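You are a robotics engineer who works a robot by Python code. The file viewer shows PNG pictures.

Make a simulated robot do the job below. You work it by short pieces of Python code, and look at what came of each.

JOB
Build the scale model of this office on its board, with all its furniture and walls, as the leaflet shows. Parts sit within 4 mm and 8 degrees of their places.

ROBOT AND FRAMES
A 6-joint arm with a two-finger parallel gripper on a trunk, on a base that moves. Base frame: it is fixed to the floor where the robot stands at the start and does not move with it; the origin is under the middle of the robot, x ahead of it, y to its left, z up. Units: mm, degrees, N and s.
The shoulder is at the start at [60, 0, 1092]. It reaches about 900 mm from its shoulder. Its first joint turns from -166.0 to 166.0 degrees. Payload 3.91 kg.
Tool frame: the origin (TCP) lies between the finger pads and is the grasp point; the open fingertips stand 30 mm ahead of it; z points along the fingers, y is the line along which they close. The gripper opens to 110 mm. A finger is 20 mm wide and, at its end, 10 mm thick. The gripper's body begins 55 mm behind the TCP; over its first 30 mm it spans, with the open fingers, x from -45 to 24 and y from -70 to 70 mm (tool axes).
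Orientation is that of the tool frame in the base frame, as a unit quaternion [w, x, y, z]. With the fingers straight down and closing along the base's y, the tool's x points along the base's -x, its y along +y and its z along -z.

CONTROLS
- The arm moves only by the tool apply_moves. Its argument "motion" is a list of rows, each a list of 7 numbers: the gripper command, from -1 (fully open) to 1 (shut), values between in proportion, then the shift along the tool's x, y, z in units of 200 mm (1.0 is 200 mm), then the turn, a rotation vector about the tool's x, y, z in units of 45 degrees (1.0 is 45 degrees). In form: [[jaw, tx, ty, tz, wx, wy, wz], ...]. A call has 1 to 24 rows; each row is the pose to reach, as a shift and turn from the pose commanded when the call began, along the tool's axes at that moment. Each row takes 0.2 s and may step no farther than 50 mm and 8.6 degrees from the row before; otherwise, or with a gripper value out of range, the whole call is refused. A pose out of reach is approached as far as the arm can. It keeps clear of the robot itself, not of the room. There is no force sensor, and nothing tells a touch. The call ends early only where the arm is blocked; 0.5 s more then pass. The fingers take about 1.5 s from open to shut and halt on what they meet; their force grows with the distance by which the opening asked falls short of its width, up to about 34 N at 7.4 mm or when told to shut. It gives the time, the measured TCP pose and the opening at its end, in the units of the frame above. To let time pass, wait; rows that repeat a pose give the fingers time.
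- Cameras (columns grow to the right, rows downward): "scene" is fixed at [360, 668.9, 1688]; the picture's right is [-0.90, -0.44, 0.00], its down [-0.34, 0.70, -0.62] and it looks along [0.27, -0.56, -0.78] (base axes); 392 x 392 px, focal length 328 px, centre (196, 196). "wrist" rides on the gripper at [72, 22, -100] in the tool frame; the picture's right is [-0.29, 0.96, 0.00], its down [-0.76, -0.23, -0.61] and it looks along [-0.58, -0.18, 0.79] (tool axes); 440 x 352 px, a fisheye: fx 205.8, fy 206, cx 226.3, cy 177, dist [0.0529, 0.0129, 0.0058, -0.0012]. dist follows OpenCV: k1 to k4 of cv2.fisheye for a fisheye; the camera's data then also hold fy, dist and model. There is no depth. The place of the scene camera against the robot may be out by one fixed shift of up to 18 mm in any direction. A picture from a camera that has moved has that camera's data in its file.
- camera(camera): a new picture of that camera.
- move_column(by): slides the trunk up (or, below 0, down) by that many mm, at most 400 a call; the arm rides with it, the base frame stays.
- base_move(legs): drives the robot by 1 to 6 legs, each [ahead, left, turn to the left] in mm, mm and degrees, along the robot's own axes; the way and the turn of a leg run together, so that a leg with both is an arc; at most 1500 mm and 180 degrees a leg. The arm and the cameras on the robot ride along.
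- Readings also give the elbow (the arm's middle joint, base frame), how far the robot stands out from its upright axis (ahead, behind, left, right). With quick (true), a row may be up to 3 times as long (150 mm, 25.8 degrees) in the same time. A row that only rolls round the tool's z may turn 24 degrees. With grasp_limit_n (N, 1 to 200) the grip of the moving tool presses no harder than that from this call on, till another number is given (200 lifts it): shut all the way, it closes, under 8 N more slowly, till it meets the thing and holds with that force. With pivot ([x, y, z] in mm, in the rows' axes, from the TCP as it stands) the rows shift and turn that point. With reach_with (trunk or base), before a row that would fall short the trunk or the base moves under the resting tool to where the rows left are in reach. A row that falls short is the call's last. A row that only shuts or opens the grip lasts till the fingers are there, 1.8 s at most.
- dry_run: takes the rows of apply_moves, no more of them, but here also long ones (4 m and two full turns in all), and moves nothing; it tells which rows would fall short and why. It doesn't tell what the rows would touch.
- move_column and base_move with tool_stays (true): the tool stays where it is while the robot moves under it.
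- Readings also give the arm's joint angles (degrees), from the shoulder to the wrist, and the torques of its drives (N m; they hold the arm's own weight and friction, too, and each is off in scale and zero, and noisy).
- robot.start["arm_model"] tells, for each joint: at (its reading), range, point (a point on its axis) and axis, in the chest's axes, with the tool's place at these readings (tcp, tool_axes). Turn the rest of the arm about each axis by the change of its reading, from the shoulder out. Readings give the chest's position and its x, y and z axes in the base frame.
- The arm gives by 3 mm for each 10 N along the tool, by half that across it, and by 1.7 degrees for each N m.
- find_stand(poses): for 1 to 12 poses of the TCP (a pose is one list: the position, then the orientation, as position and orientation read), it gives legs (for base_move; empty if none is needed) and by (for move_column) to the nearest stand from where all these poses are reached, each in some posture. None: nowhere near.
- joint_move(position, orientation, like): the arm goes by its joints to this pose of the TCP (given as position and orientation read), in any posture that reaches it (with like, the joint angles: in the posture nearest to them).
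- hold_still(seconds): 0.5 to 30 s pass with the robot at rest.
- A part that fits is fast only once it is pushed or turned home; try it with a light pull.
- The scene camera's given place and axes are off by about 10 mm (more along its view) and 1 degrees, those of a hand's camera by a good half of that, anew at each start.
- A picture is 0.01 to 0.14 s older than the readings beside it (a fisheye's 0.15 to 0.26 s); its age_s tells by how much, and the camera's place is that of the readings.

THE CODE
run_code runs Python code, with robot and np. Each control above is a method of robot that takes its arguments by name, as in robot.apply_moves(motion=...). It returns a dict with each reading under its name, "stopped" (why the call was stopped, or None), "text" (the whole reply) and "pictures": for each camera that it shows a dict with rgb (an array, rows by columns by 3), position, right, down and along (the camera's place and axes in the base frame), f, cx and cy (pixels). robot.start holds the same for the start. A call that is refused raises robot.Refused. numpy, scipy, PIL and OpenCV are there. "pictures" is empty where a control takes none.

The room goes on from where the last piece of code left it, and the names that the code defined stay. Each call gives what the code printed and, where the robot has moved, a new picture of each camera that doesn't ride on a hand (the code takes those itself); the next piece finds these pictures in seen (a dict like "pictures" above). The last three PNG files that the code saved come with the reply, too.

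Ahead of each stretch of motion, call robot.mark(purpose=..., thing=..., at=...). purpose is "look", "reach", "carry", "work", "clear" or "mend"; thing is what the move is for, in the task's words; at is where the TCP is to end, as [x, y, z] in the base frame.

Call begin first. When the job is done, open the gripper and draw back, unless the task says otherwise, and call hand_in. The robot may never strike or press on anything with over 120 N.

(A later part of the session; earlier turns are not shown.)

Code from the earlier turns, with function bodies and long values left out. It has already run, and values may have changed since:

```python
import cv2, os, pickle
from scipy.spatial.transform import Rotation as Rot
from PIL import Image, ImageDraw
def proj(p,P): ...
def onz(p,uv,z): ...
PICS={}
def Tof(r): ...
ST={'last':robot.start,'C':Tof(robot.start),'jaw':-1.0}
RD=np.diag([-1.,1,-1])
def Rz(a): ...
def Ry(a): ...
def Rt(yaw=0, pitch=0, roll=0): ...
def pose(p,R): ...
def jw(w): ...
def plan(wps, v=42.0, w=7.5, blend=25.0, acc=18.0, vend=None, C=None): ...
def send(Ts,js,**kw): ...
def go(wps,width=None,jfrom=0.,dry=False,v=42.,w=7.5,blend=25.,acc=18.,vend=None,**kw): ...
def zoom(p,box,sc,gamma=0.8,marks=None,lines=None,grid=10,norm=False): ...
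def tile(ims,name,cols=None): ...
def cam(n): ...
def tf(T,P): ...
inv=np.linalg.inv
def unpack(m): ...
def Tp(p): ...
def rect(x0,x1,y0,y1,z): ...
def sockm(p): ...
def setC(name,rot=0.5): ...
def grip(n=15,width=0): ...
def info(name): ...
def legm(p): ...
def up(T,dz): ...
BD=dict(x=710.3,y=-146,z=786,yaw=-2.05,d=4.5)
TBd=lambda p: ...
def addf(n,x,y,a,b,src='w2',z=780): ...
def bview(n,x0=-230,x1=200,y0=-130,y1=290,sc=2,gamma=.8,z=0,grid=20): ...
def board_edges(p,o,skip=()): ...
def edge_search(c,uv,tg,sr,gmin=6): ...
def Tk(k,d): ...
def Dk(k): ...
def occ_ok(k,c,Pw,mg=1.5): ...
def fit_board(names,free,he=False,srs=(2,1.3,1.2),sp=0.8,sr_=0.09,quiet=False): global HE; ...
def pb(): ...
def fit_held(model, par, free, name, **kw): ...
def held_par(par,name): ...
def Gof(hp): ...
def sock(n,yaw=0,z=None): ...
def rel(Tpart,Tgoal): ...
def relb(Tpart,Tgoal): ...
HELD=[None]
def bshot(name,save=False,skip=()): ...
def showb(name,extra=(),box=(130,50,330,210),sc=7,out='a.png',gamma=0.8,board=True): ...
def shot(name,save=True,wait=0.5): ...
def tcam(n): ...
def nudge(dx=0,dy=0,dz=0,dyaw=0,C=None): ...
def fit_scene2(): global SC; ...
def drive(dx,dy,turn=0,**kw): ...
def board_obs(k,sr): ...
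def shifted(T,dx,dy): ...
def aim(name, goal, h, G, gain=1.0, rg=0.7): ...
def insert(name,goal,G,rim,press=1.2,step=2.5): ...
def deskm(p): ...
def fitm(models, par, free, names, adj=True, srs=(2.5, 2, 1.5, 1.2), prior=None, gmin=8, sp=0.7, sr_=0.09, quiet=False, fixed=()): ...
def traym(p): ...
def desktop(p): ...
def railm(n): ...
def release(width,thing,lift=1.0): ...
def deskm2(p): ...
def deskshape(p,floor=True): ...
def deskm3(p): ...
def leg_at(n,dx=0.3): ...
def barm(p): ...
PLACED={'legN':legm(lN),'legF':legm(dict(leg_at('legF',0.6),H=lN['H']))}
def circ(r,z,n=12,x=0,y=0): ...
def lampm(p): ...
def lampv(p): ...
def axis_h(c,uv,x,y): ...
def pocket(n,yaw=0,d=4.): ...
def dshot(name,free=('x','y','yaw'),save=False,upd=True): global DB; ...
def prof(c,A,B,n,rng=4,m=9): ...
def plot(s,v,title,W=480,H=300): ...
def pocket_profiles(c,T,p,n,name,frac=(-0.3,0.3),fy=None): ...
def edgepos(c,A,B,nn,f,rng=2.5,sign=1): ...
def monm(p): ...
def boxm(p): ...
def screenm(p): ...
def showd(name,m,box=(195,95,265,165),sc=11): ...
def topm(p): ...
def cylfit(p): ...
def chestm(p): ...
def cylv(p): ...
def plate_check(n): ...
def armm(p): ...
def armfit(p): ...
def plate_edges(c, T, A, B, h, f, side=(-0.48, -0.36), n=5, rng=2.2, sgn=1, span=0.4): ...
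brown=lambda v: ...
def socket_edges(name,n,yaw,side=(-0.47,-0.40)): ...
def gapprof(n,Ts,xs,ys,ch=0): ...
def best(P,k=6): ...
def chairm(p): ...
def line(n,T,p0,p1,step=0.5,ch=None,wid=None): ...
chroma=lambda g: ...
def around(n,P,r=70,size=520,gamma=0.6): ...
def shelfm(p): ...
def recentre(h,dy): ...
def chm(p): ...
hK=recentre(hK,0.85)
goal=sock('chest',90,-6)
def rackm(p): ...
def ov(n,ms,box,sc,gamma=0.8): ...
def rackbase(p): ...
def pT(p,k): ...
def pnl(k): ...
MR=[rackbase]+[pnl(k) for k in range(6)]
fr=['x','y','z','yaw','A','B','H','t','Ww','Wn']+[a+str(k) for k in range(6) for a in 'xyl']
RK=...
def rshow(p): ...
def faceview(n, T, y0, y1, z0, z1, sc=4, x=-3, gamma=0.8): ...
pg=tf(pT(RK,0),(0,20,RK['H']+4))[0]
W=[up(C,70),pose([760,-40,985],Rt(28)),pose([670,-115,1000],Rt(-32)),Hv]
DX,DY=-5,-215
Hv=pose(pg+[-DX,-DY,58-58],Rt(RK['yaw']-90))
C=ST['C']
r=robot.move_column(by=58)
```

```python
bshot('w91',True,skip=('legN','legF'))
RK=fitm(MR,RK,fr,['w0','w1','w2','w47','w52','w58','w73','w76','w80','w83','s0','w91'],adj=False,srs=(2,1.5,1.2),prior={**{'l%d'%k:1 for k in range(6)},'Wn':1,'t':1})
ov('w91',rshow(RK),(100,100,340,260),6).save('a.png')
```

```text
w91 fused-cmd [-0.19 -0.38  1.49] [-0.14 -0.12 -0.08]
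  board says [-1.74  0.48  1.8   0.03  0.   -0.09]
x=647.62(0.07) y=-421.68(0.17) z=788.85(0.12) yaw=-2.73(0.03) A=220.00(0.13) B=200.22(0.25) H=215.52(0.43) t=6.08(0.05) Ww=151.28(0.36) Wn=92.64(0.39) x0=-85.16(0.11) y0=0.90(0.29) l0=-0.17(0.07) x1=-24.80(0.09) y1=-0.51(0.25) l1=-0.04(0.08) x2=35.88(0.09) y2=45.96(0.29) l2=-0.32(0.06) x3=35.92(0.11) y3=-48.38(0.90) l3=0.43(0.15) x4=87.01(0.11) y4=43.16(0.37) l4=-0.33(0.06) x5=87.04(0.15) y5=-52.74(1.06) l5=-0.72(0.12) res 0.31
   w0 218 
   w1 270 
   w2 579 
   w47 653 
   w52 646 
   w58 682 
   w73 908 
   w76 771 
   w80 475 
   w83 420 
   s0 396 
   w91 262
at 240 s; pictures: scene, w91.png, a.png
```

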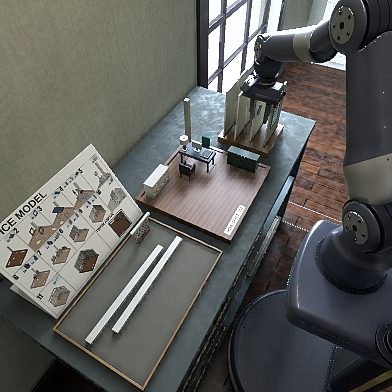

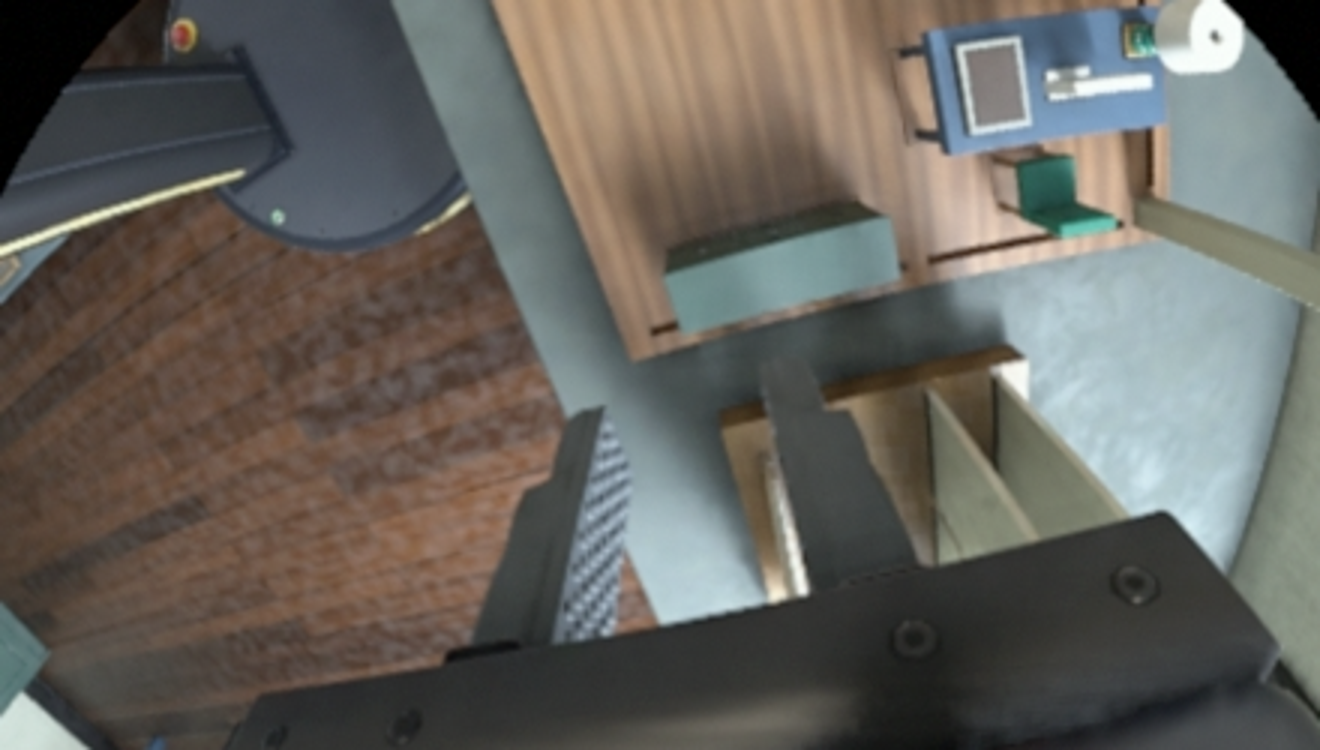

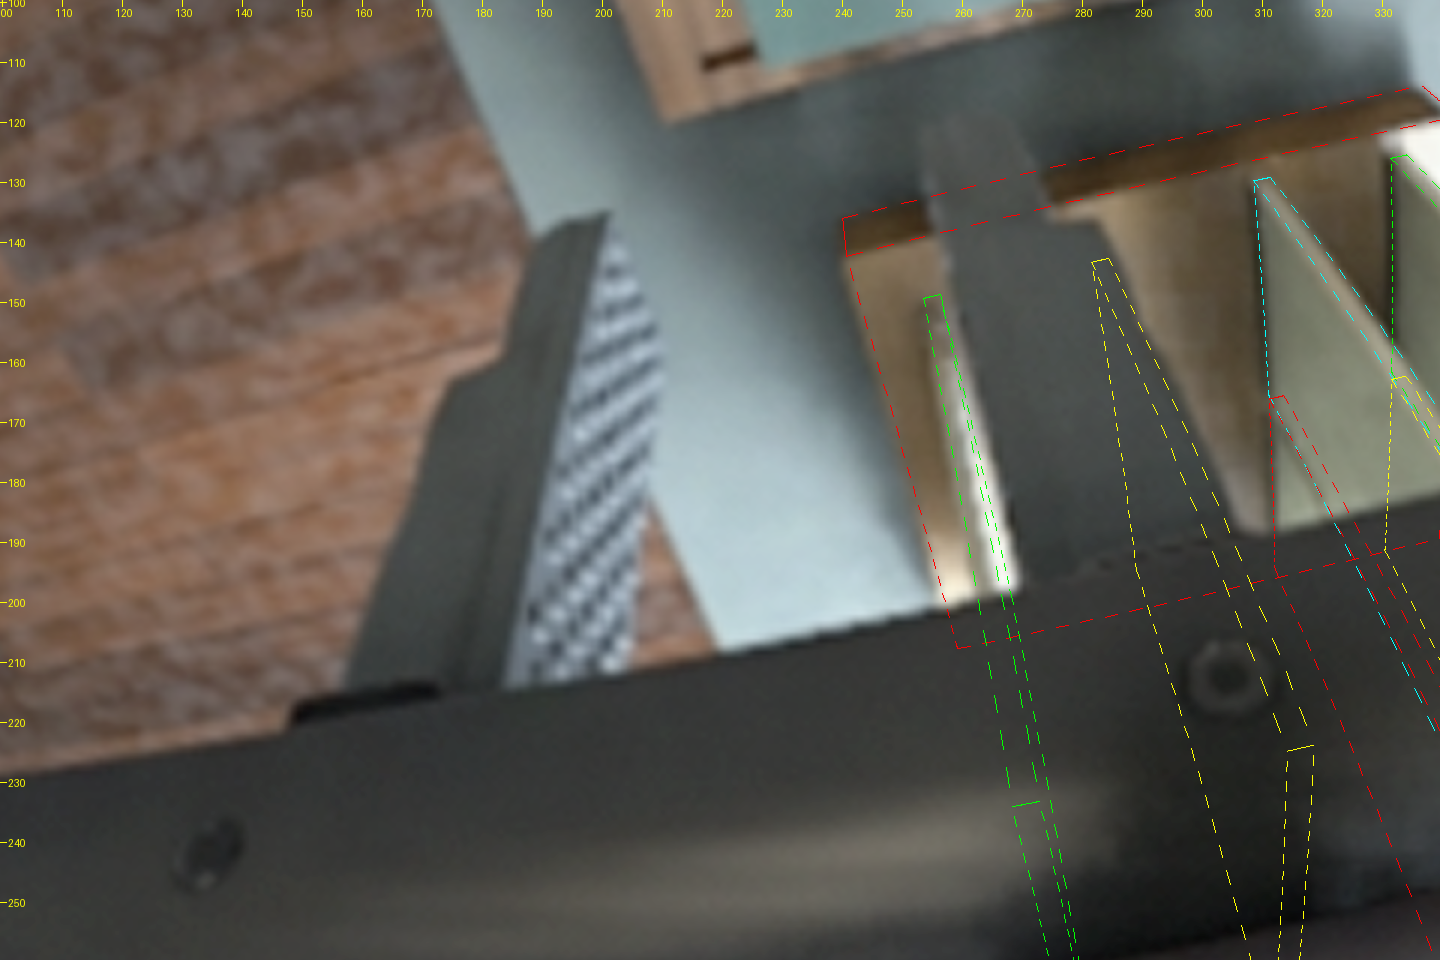

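```python
print(onz(cam('w91'),np.array([(131,1),(152,55),(173,100),(188,138),(219,207)]),760).round(1))
print(onz(cam('w77'),np.array([(309,2),(335,75),(355,135)]),760).round(1))
```

```text
[[ 447.8   14.8  760. ]
 [ 441.   -94.3  760. ]
 [ 440.3 -192.6  760. ]
 [ 433.1 -282.8  760. ]
 [ 422.2 -506.7  760. ]]
[[468.9 470.3 760. ]
 [477.2 553.7 760. ]
 [478.4 643.4 760. ]]
at 240 s; pictures: none, as the robot has not moved
```

```python
drive(DX,DY)
shot('w92');info('w92')
_=fitm(MR,RK,[],['w92'],srs=(3,2.5,2,1.5,1.2))
ov('w92',rshow(RK),(120,0,380,230),5).save('a.png')
```

```text
base None [132.6, -48.9, -0.0] [137.6, -47.4, 1151.1] [1.0, 0.0014, -0.0006] [559.8, -398.9, 1065.2]
w92 fused-cmd [-0.27 -1.02 -1.24] [-0.01 -0.04 -0.04]
 res 0.37
   w92 764 [-0.09 -0.02  0.46  0.1   0.04 -0.03]
at 243 s; pictures: scene, w92.png, a.png
```

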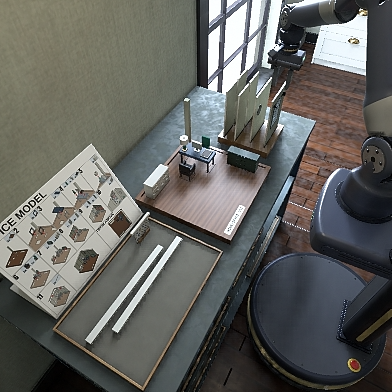

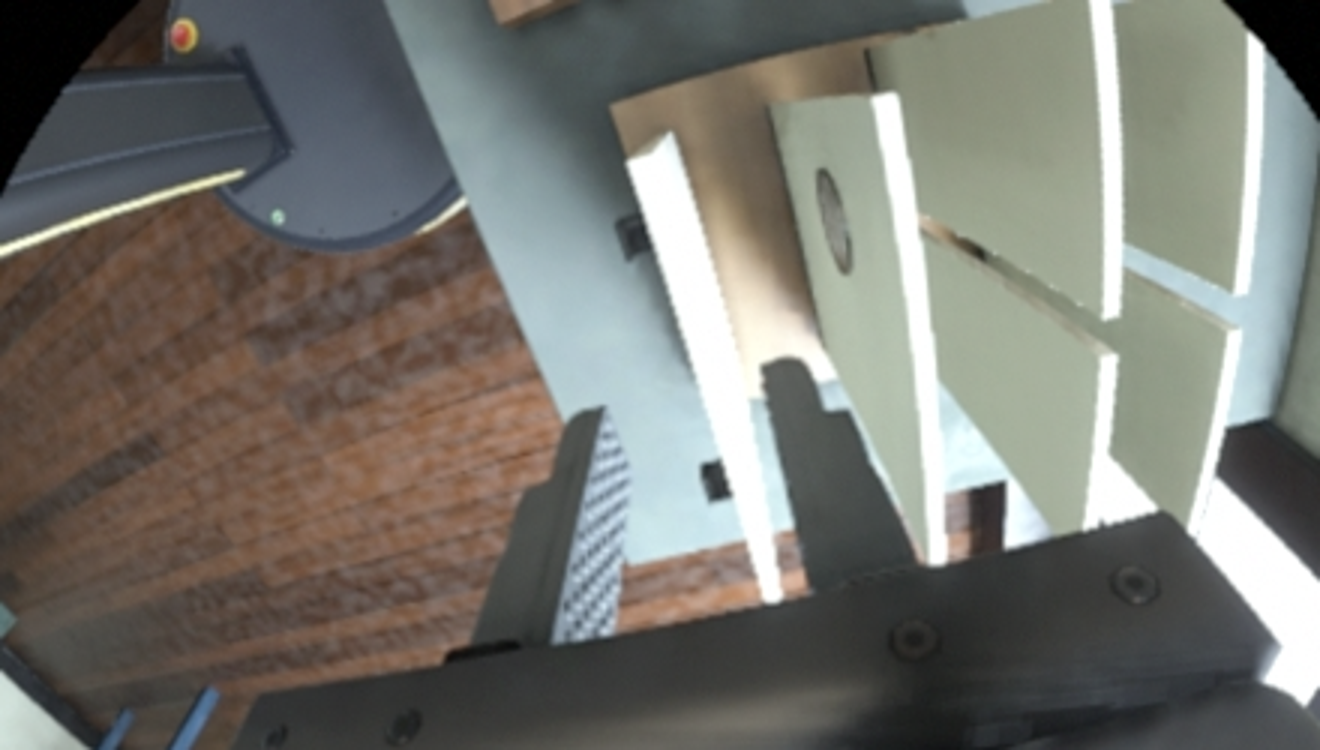

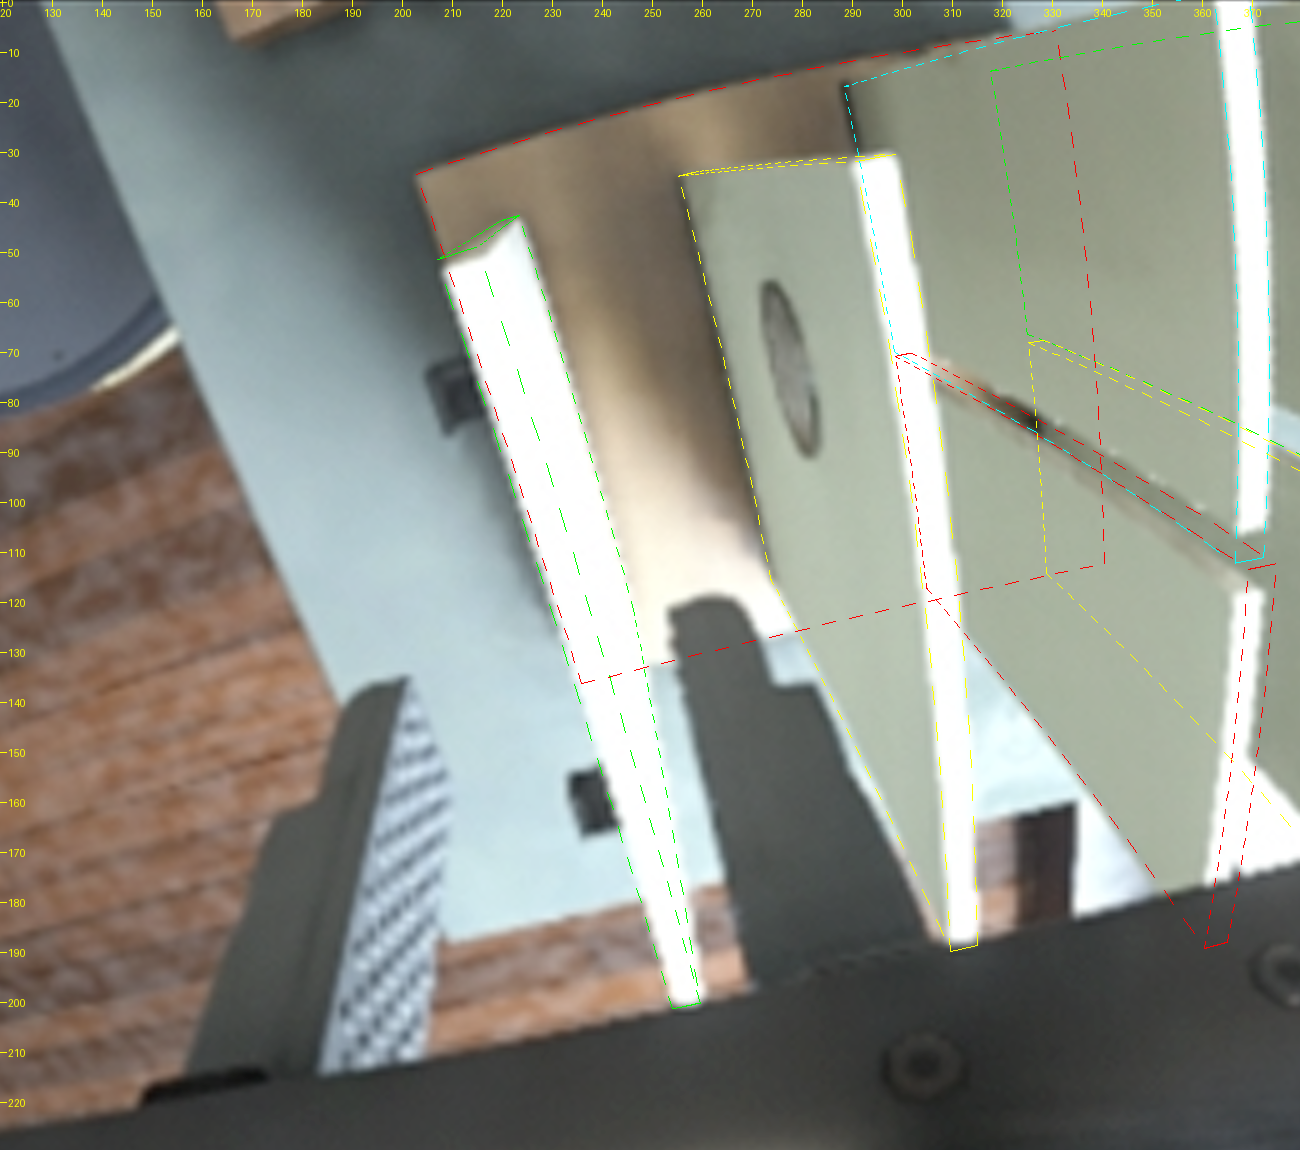

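```python
RK.update(Wn=89,y2=48.5,y3=-50.5,l3=-0.3,y4=45.5,y5=-53.5,l5=-0.3,y0=0)
rn=['w0','w1','w2','w47','w52','w58','w73','w76','w80','w83','s0','w91','w92']
RK=fitm(MR,RK,fr,rn,adj=False,srs=(2.5,2,1.5,1.2),prior={**{'l%d'%k:1 for k in range(6)},'Wn':1,'t':1})
ov('w92',rshow(RK),(180,0,440,220),5).save('a.png')
```

```text
x=647.54(0.06) y=-421.51(0.16) z=788.98(0.12) yaw=-2.74(0.02) A=220.04(0.12) B=200.07(0.24) H=214.87(0.19) t=6.19(0.04) Ww=150.90(0.32) Wn=87.94(0.20) x0=-84.97(0.10) y0=-0.09(0.24) l0=-0.08(0.04) x1=-24.66(0.08) y1=-0.28(0.23) l1=-0.10(0.03) x2=35.78(0.08) y2=49.02(0.21) l2=-0.16(0.04) x3=36.02(0.10) y3=-50.68(0.26) l3=-0.18(0.05) x4=86.82(0.11) y4=45.67(0.31) l4=-0.28(0.05) x5=86.32(0.13) y5=-50.82(0.27) l5=-0.20(0.06) res 0.28
   w0 205 
   w1 272 
   w2 565 
   w47 642 
   w52 645 
   w58 705 
   w73 905 
   w76 740 
   w80 476 
   w83 429 
   s0 406 
   w91 243 
   w92 863
at 243 s; pictures: a.png
```

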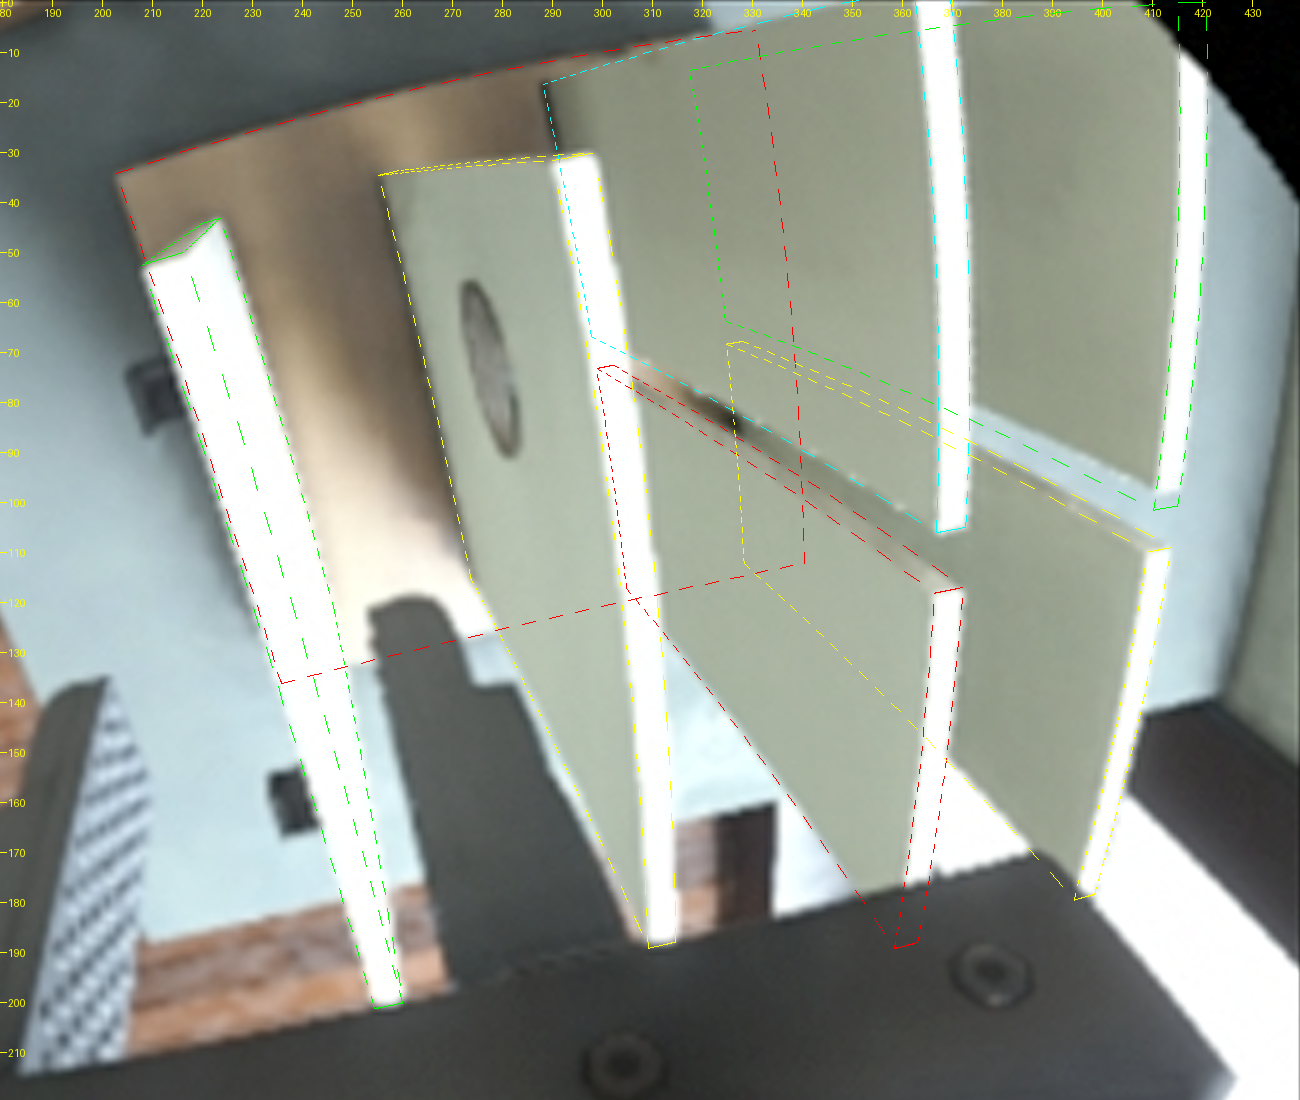

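```python
pg=tf(pT(RK,0),(0,20,RK['H']+4))[0];Tg=pose(pg,Rt(RK['yaw']-90))
T=aim('w92',Tg,0,np.eye(4),0.8);m_=T.copy();m_[2,3]+=32
go([m_,T],width=24,v=25,blend=10)
shot('w93');info('w93')
_=fitm(MR,RK,[],['w93'],srs=(3,2.5,2,1.5,1.2))
def inhand(name,Tw):
    T=pose([0,0,0],RD)@inv(PICS[name]['Tb'])@Tw;e=Rot.from_matrix(T[:3,:3]).as_euler('ZXY',degrees=True)
    return dict(x=T[0,3],y=T[1,3],z=T[2,3],yaw=e[0],rx=e[1],ry=e[2])
def pr(h): print({k:round(float(h[k]),2) for k in ('x','y','z','yaw','rx','ry')})
Rm90=pose([0,0,0],Rz(-90))
pr(inhand('w93',pT(RK,0)@Rm90))
ov('w93',rshow(RK),(170,20,330,220),6).save('a.png')
```

```text
t 244.2 pos [562.6, -397.3, 1007.3] err [-0.31 -0.31 -1.32] rot [ 0.07  0.06 -0.15] w 23.8 stop None 
   q [43.8, 46.2, 0.0, 77.4, 0.0, 56.4, 49.1] tq [0.17, -18.74, -0.29, -5.65, 0.0, -0.09, -0.02] chest [137.8, -47.5, 1151.1]
w93 fused-cmd [-1.18 -0.25 -1.19] [ 0.01 -0.03 -0.16]
 res 0.24
   w93 732 [-0.09 -0.39  0.33 -0.07  0.06 -0.04]
{'x': 19.63, 'y': 2.23, 'z': -218.8, 'yaw': 0.16, 'rx': 0.13, 'ry': 0.05}
at 245 s; pictures: scene, w93.png, a.png
```

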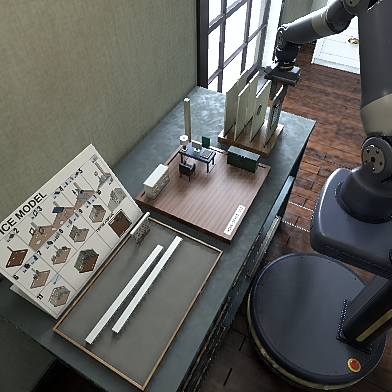

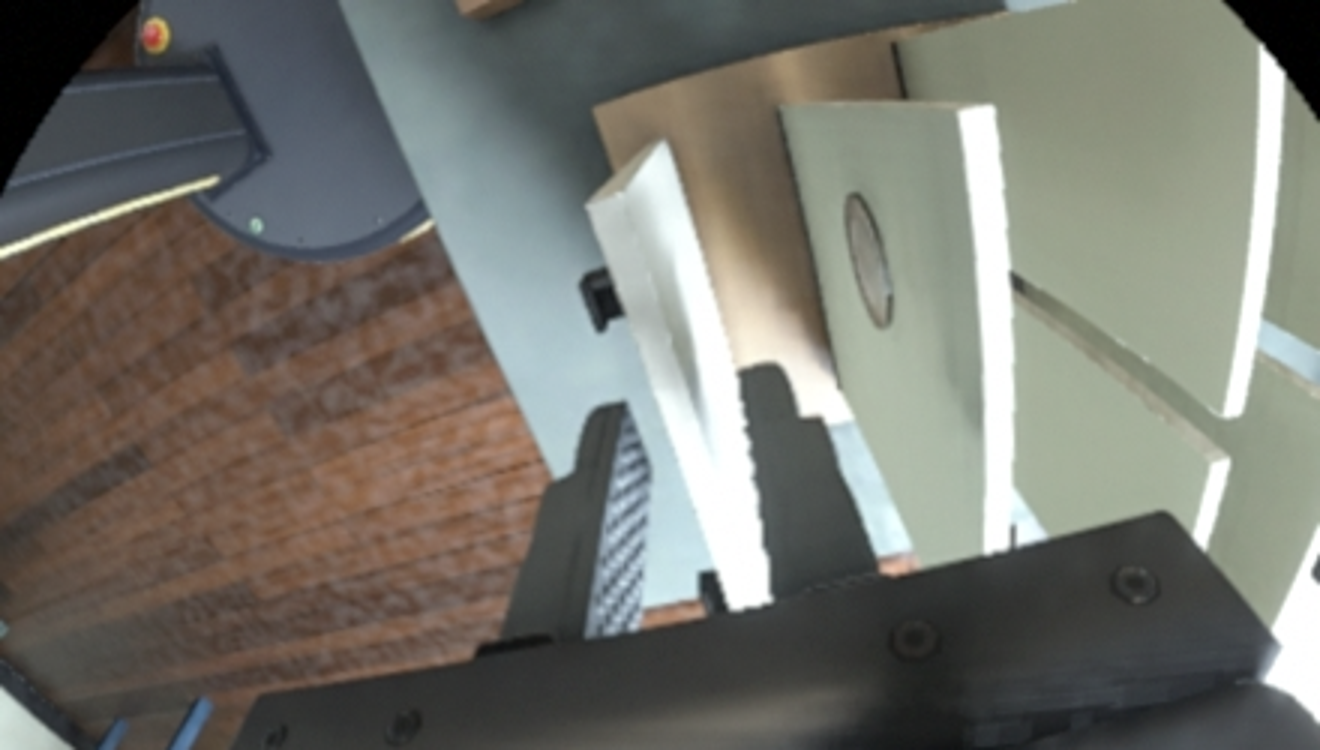

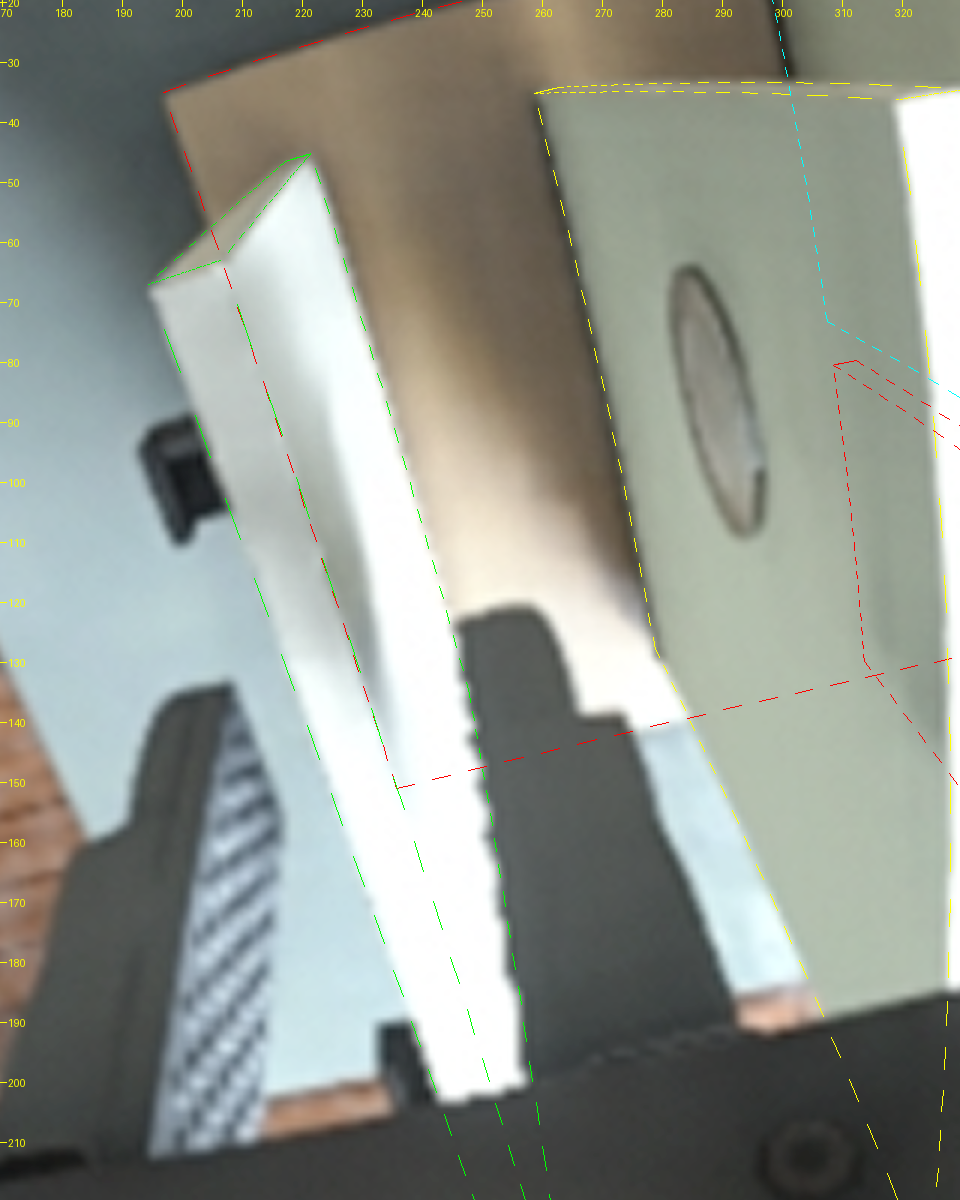

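```python
C=ST['C'];T=pose(C[:3,3]+1.6*C[:3,1],C[:3,:3])
send([T,T],[jw(16),jw(0)],grasp_limit_n=34)
shot('w94');info('w94')
_=fitm([rackbase]+MR[2:],RK,[],['w94'],srs=(3,2.5,2,1.5,1.2))
hW=inhand('w94',pT(RK,0)@Rm90);pr(hW)
def wallm(p): return Tp(p),[(-p['W']/2,p['W']/2,-p['t']/2,p['t']/2,0,p['H'])]
hW.update(W=151.2,t=6.1,H=215)
hW,c_=fit_held(wallm,hW,['x','y','yaw','rx','ry'],'w94',srs=(2,1.5,1.2))
ov(c_,[wallm(hW)],(170,20,300,220),6).save('a.png')
```

```text
t 245.4 pos [564.9, -398.4, 1007.2] err [ 0.39 -1.33 -1.42] rot [ 0.07  0.06 -0.15] w 5.6 stop None 
   q [43.7, 46.5, 0.0, 77.0, 0.0, 56.7, 49.2] tq [-0.06, -18.39, -0.35, -6.21, -0.11, -0.05, 0.02] chest [137.7, -47.4, 1151.1]
w94 fused-cmd [-0.44 -1.26 -2.03] [ 0.03  0.06 -0.14]
 res 0.24
   w94 605 [-0.22  0.16  0.6  -0.01  0.15 -0.  ]
{'x': 19.46, 'y': 0.64, 'z': -218.21, 'yaw': 0.09, 'rx': 0.31, 'ry': -0.01}
x=19.62(0.50) y=0.71(0.23) yaw=0.09(0.31) rx=0.17(0.08) ry=0.20(0.15) n [138] res 0.10577811064933831
at 246 s; pictures: scene, w94.png, a.png
```

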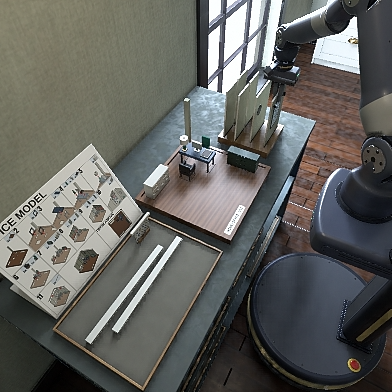

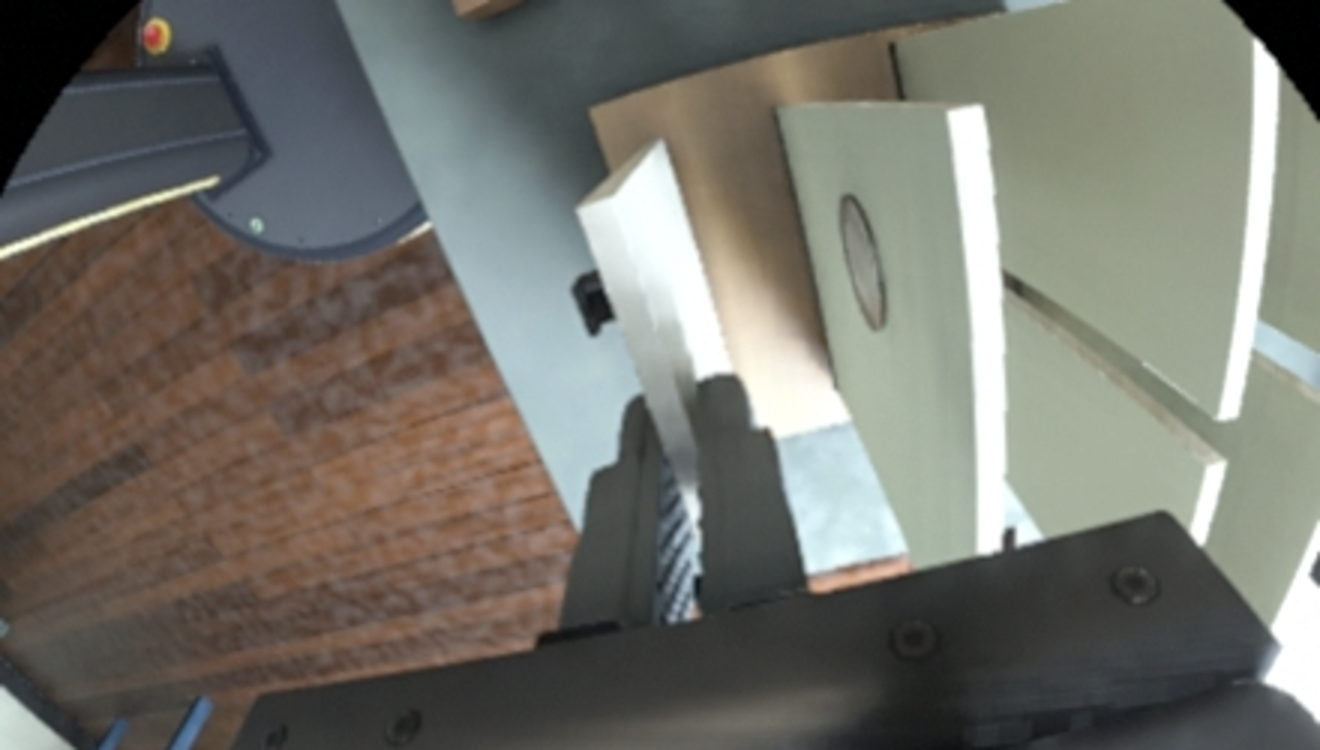

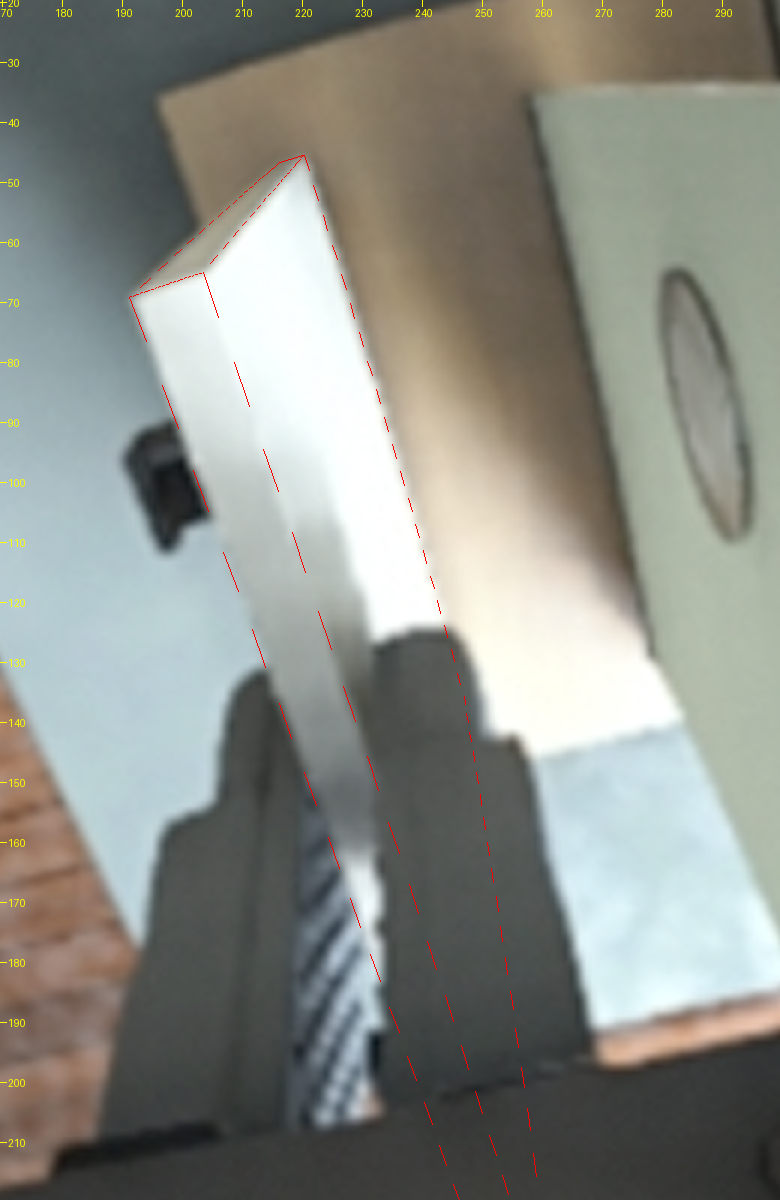

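```python
G=Gof(hW);HELD[0]=(G,wallm(hW)[1])
goal=sock('b1',-90,0);Td=goal@inv(G);print(Td.round(2))
robot.mark(purpose='carry',thing='window wall panel',at=list(Td[:3,3].round()))
C=ST['C']
send([up(C,z) for z in (3,9,18,30,45,60)],[ST['jaw']]*6)
shot('w95');info('w95')
_=fitm([rackbase]+MR[2:],RK,[],['w95'],srs=(3,2.5,2,1.5,1.2))
hW2,c_=fit_held(wallm,hW,['x','y','yaw','rx','ry'],'w95',srs=(2,1.5,1.2))
acc=0
for k in range(6): r=robot.camera(camera='scene')['pictures']['scene'];acc=acc+r['rgb'].astype(float)
def scn(r):
    s=dict(cam('s0'));s['rgb']=r['rgb'] if isinstance(r,dict) else r;return s
sA=scn((acc/6).round().astype(np.uint8))
tile([ov(c_,[wallm(hW2)],(170,20,300,160),6),ov(sA,[(PICS['w95']['Tb']@G,wallm(hW)[1])],(245,95,295,155),14),zoom(sA,(245,95,295,155),14)],'a.png')
```

```text
[[   0.04    1.     -0.    866.56]
 [   1.     -0.04   -0.   -134.73]
 [  -0.     -0.     -1.   1006.34]
 [   0.      0.      0.      1.  ]]
t 247.6 pos [564.0, -397.6, 1066.6] err [-0.51 -0.53 -2.02] rot [-0.01 -0.02 -0.22] w 5.6 stop None 
   q [43.7, 41.0, 0.0, 74.6, 0.0, 64.4, 49.2] tq [0.25, -17.53, -0.37, -6.57, -0.05, -0.06, -0.04] chest [137.7, -47.3, 1151.1]
w95 fused-cmd [-0.74 -0.5  -2.19] [ 0.03  0.01 -0.21]
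 res 0.23
   w95 783 [-0.5  -0.02  0.98  0.02  0.16  0.03]
x=19.12(0.56) y=1.10(0.23) yaw=-0.07(0.31) rx=0.29(0.08) ry=0.34(0.16) n [144] res 0.10923640667424382
at 248 s; pictures: scene, w95.png
```

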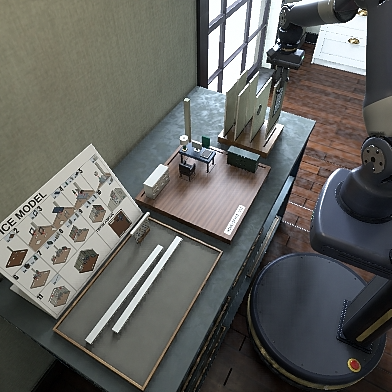

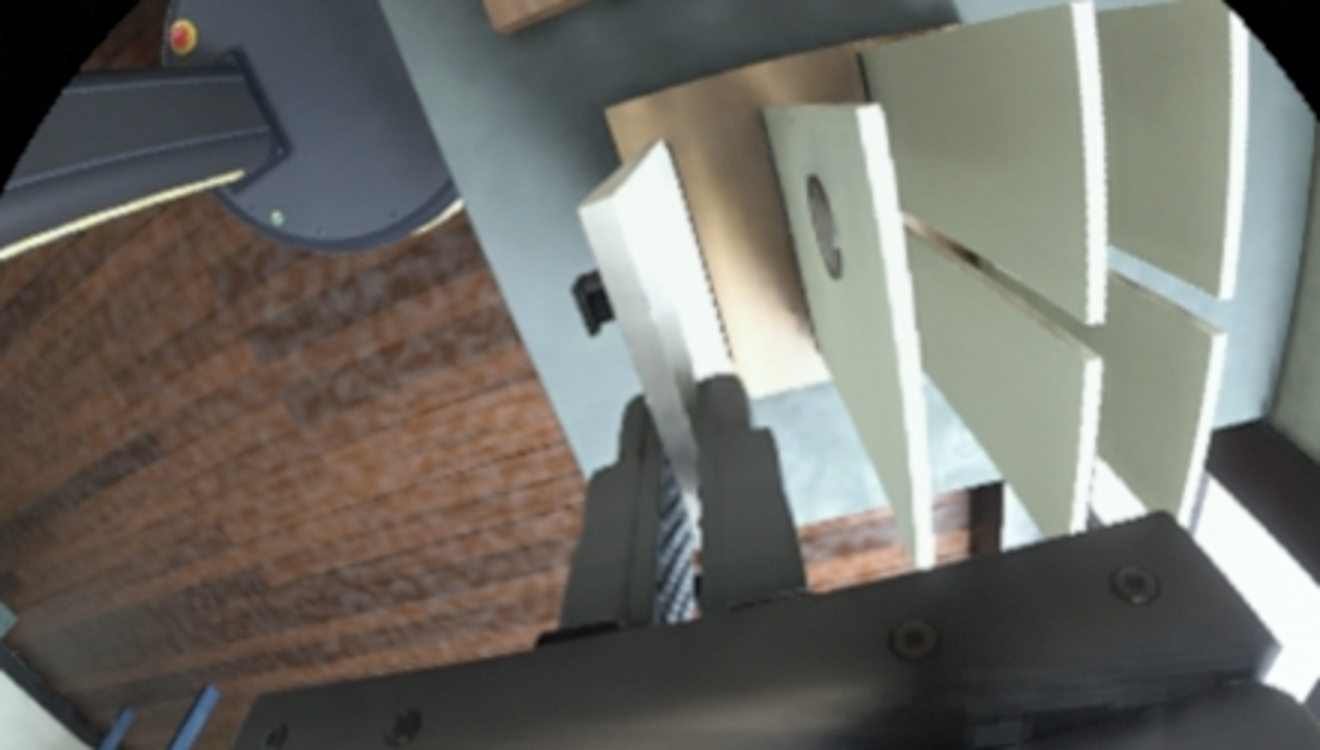

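View a.png

```text
The path a.png is not an absolute path, it should start with `/`. Maybe you meant /a.png?
```

```python
tile([ov(c_,[wallm(hW2)],(190,30,270,140),7),ov(sA,[(PICS['w95']['Tb']@G,wallm(hW)[1])],(250,105,290,155),15),zoom(sA,(250,105,290,155),15)],'b.png')
```

```text
at 248 s; pictures: b.png
```

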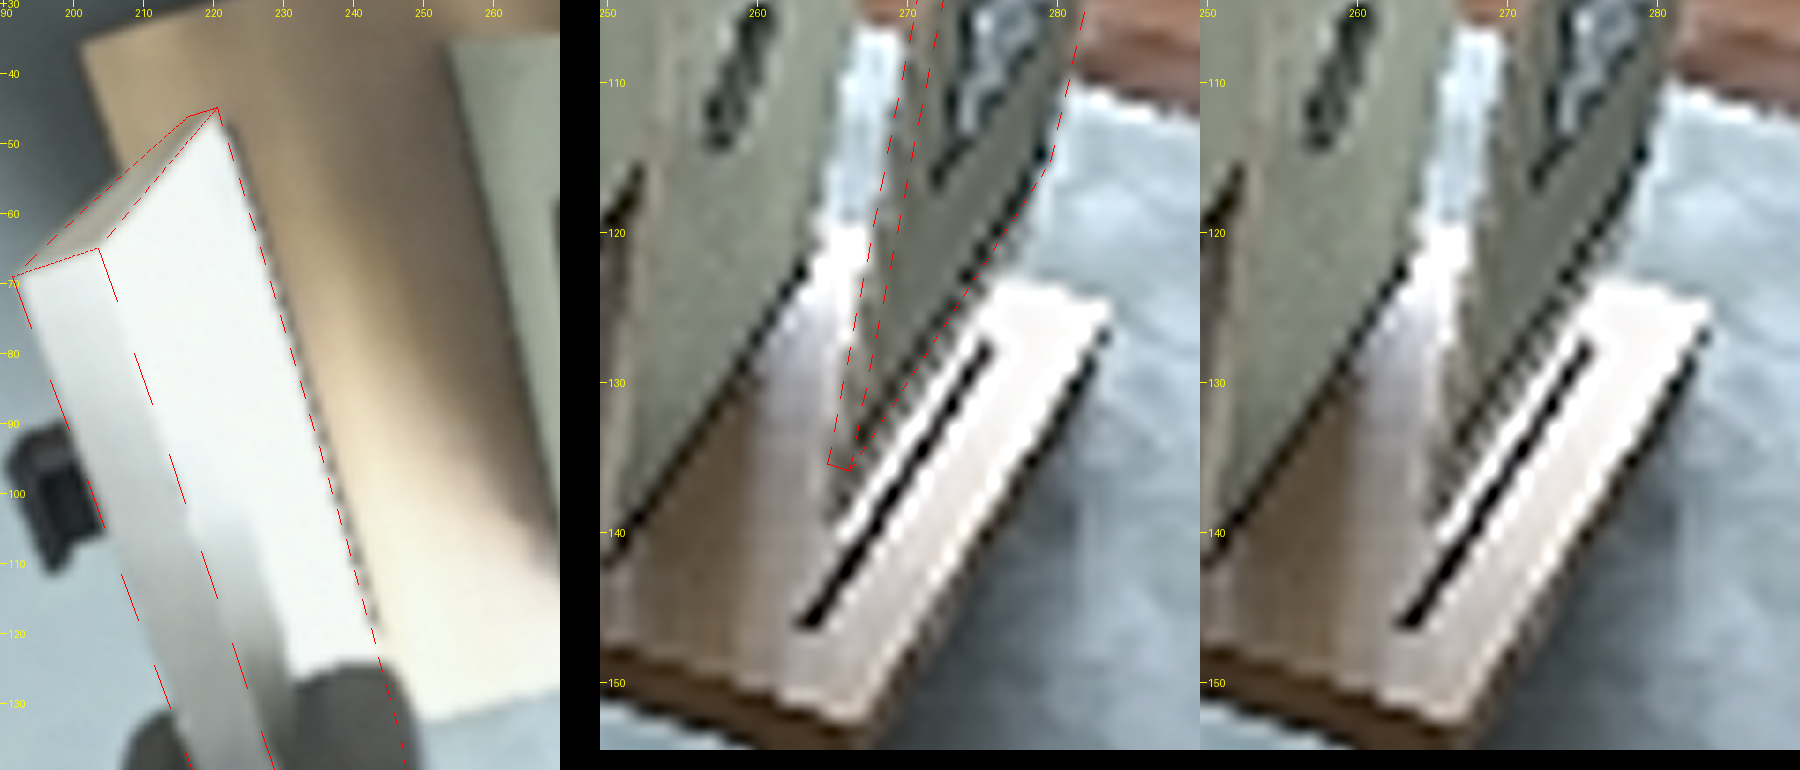

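```python
Tp_=PICS['w95']['Tb']@G@inv(Rm90)
Tr=pT(RK,0)
tile([faceview(sA,Tp_,-100,100,-80,60,4),faceview('s0',Tr,-100,100,-80,60,4)],'b.png')
line('w95',Tr,(-3,0,0),(9,0,0),wid=(0,40,0));line('w95',Tr,(3,60,0),(3,85,0),step=1,wid=(0.3,0,0))
print(tf(inv(Tr),cam('w95')['position']));pr(inhand('w95',Tr@Rm90))
```

```text
-3.0:244 -2.5:243 -2.0:241 -1.5:235 -1.0:224 -0.5:210 0.0:194 0.5:176 1.0:157 1.5:143 2.0:135 2.5:133 3.0:137 3.5:146 4.0:157 4.5:167 5.0:173 5.5:176 6.0:179 6.5:182 7.0:183 7.5:183 8.0:184 8.5:185 9.0:186
60.0:93 61.0:91 62.0:89 63.0:87 64.0:87 65.0:88 66.0:85 67.0:81 68.0:81 69.0:84 70.0:90 71.0:98 72.0:104 73.0:110 74.0:112 75.0:113 76.0:114 77.0:115 78.0:115 79.0:116 80.0:116 81.0:116 82.0:115 83.0:115 84.0:114 85.0:113
[[ 18.14  83.89 375.59]]
{'x': 20.21, 'y': 1.32, 'z': -278.41, 'yaw': 0.14, 'rx': 0.27, 'ry': -0.05}
at 248 s; pictures: b.png
```

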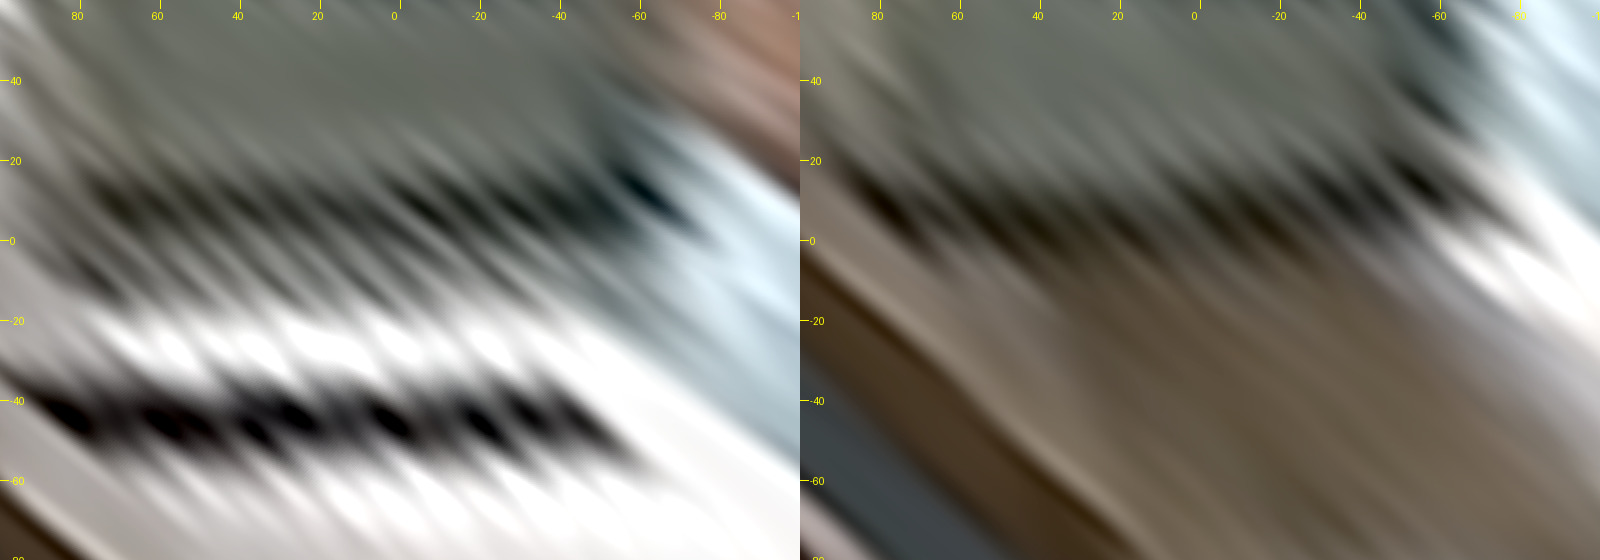

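```python
print(PLACED['shade'])
hW.update({k:hW2[k] for k in('x','y','yaw','rx','ry')});hW.update(x=19.4,ry=0.25);G=Gof(hW);HELD[0]=(G,wallm(hW)[1]);Td=goal@inv(G);print(Td.round(3))
R_=Td[:3,:3];pd=Td[:3,3]
W=[pose([564,-392,1125],R_),pose([570,-200,1160],R_),pose([700,pd[1]+7,1160],R_),pose([848,pd[1]+7,1160],R_),pose(pd+[0,5,75],R_),pose(pd+[0,3,34],R_)]
go(W,dry=True,blend=14)
pl=plan(W,42.,7.5,14.,18.,None)
for T,_ in pl: print(T[:3,3].round(),round(np.linalg.norm(T[:3,3]+[0,0,205]-np.array([197.7,-47.4,1151]))))
```

```text
(array([[   1.  ,    0.04,   -0.  ,  813.97],
       [  -0.04,    1.  ,   -0.  , -131.42],
       [   0.  ,    0.  ,    1.  ,  887.71],
       [   0.  ,    0.  ,    0.  ,    1.  ]]), [(-15, 15, -15, 15, 0, 22)])
[[   0.03    1.     -0.01  866.59]
 [   1.     -0.03   -0.   -134.77]
 [  -0.     -0.01   -1.   1006.32]
 [   0.      0.      0.      1.  ]]
18 rows every row is in reach
[ 564. -396. 1085.] 524
[ 564. -392. 1118.] 531
[ 565. -356. 1132.] 514
[ 566. -316. 1139.] 495
[ 568. -277. 1146.] 479
[ 569. -238. 1153.] 466
[ 575. -199. 1160.] 459
[ 609. -179. 1160.] 481
[ 644. -159. 1160.] 507
[ 679. -140. 1160.] 534
[ 716. -128. 1160.] 567
[ 756. -128. 1160.] 603
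[ 796. -128. 1160.] 641
[ 836. -128. 1160.] 678
[ 855. -129. 1129.] 687
[ 864. -130. 1090.] 687
[ 867. -131. 1057.] 683
[ 867. -132. 1040.] 681
at 248 s; pictures: scene
```

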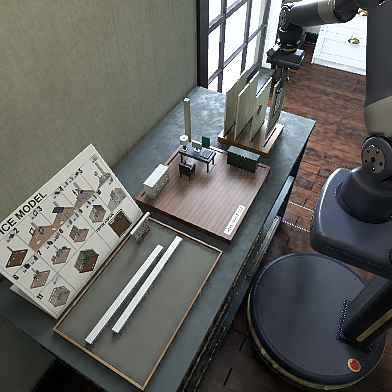

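```python
R2=Ry(-3)@R_;print(R2[:,2])
W=[pose([564,-392,1125],R_),pose([570,-200,1162],R_),pose([700,pd[1]+7,1162],R_),pose([850,pd[1]+7,1162],R2),pose(pd+[-3,6,90],Ry(-1)@R_),pose(pd+[0,4,36],R_)]
go(W,blend=14,v=36,acc=12)
bshot('w96',True,skip=('legN','legF'));print(relb(PICS['w96']['Tb']@G,goal))
hW2,c_=fit_held(wallm,hW,['x','y','yaw','rx','ry'],'w96',srs=(2,1.5,1.2))
showb('w96',extra=[(PICS['w96']['Tb']@G,wallm(hW)[1])],box=(160,0,300,160),sc=7)
```

```text
[ 0.05 -0.   -1.  ]
t 253.0 pos [868.1, -131.2, 1042.5] err [ 1.51 -0.43  0.18] rot [ 0.   -0.06 -0.05] w 5.6 stop None 
   q [7.2, 73.3, 0.0, 17.4, -0.3, 89.3, 84.9] tq [0.16, -25.34, -0.23, -7.82, -0.08, 0.01, -0.05] chest [138.4, -47.7, 1150.1]
w96 fused-cmd [ 0.74 -1.88  0.65] [-0.06 -0.13 -0.14]
  board says [ 1.32 -0.45  0.74 -0.09 -0.03 -0.1 ]
[ 2.53  1.22 37.44 -0.14 -0.16 -0.23]
x=19.15(0.48) y=0.99(0.28) yaw=-0.06(0.31) rx=0.26(0.08) ry=0.33(0.15) n [143] res 0.10458584109492185
at 254 s; pictures: scene, w96.png, a.png
```

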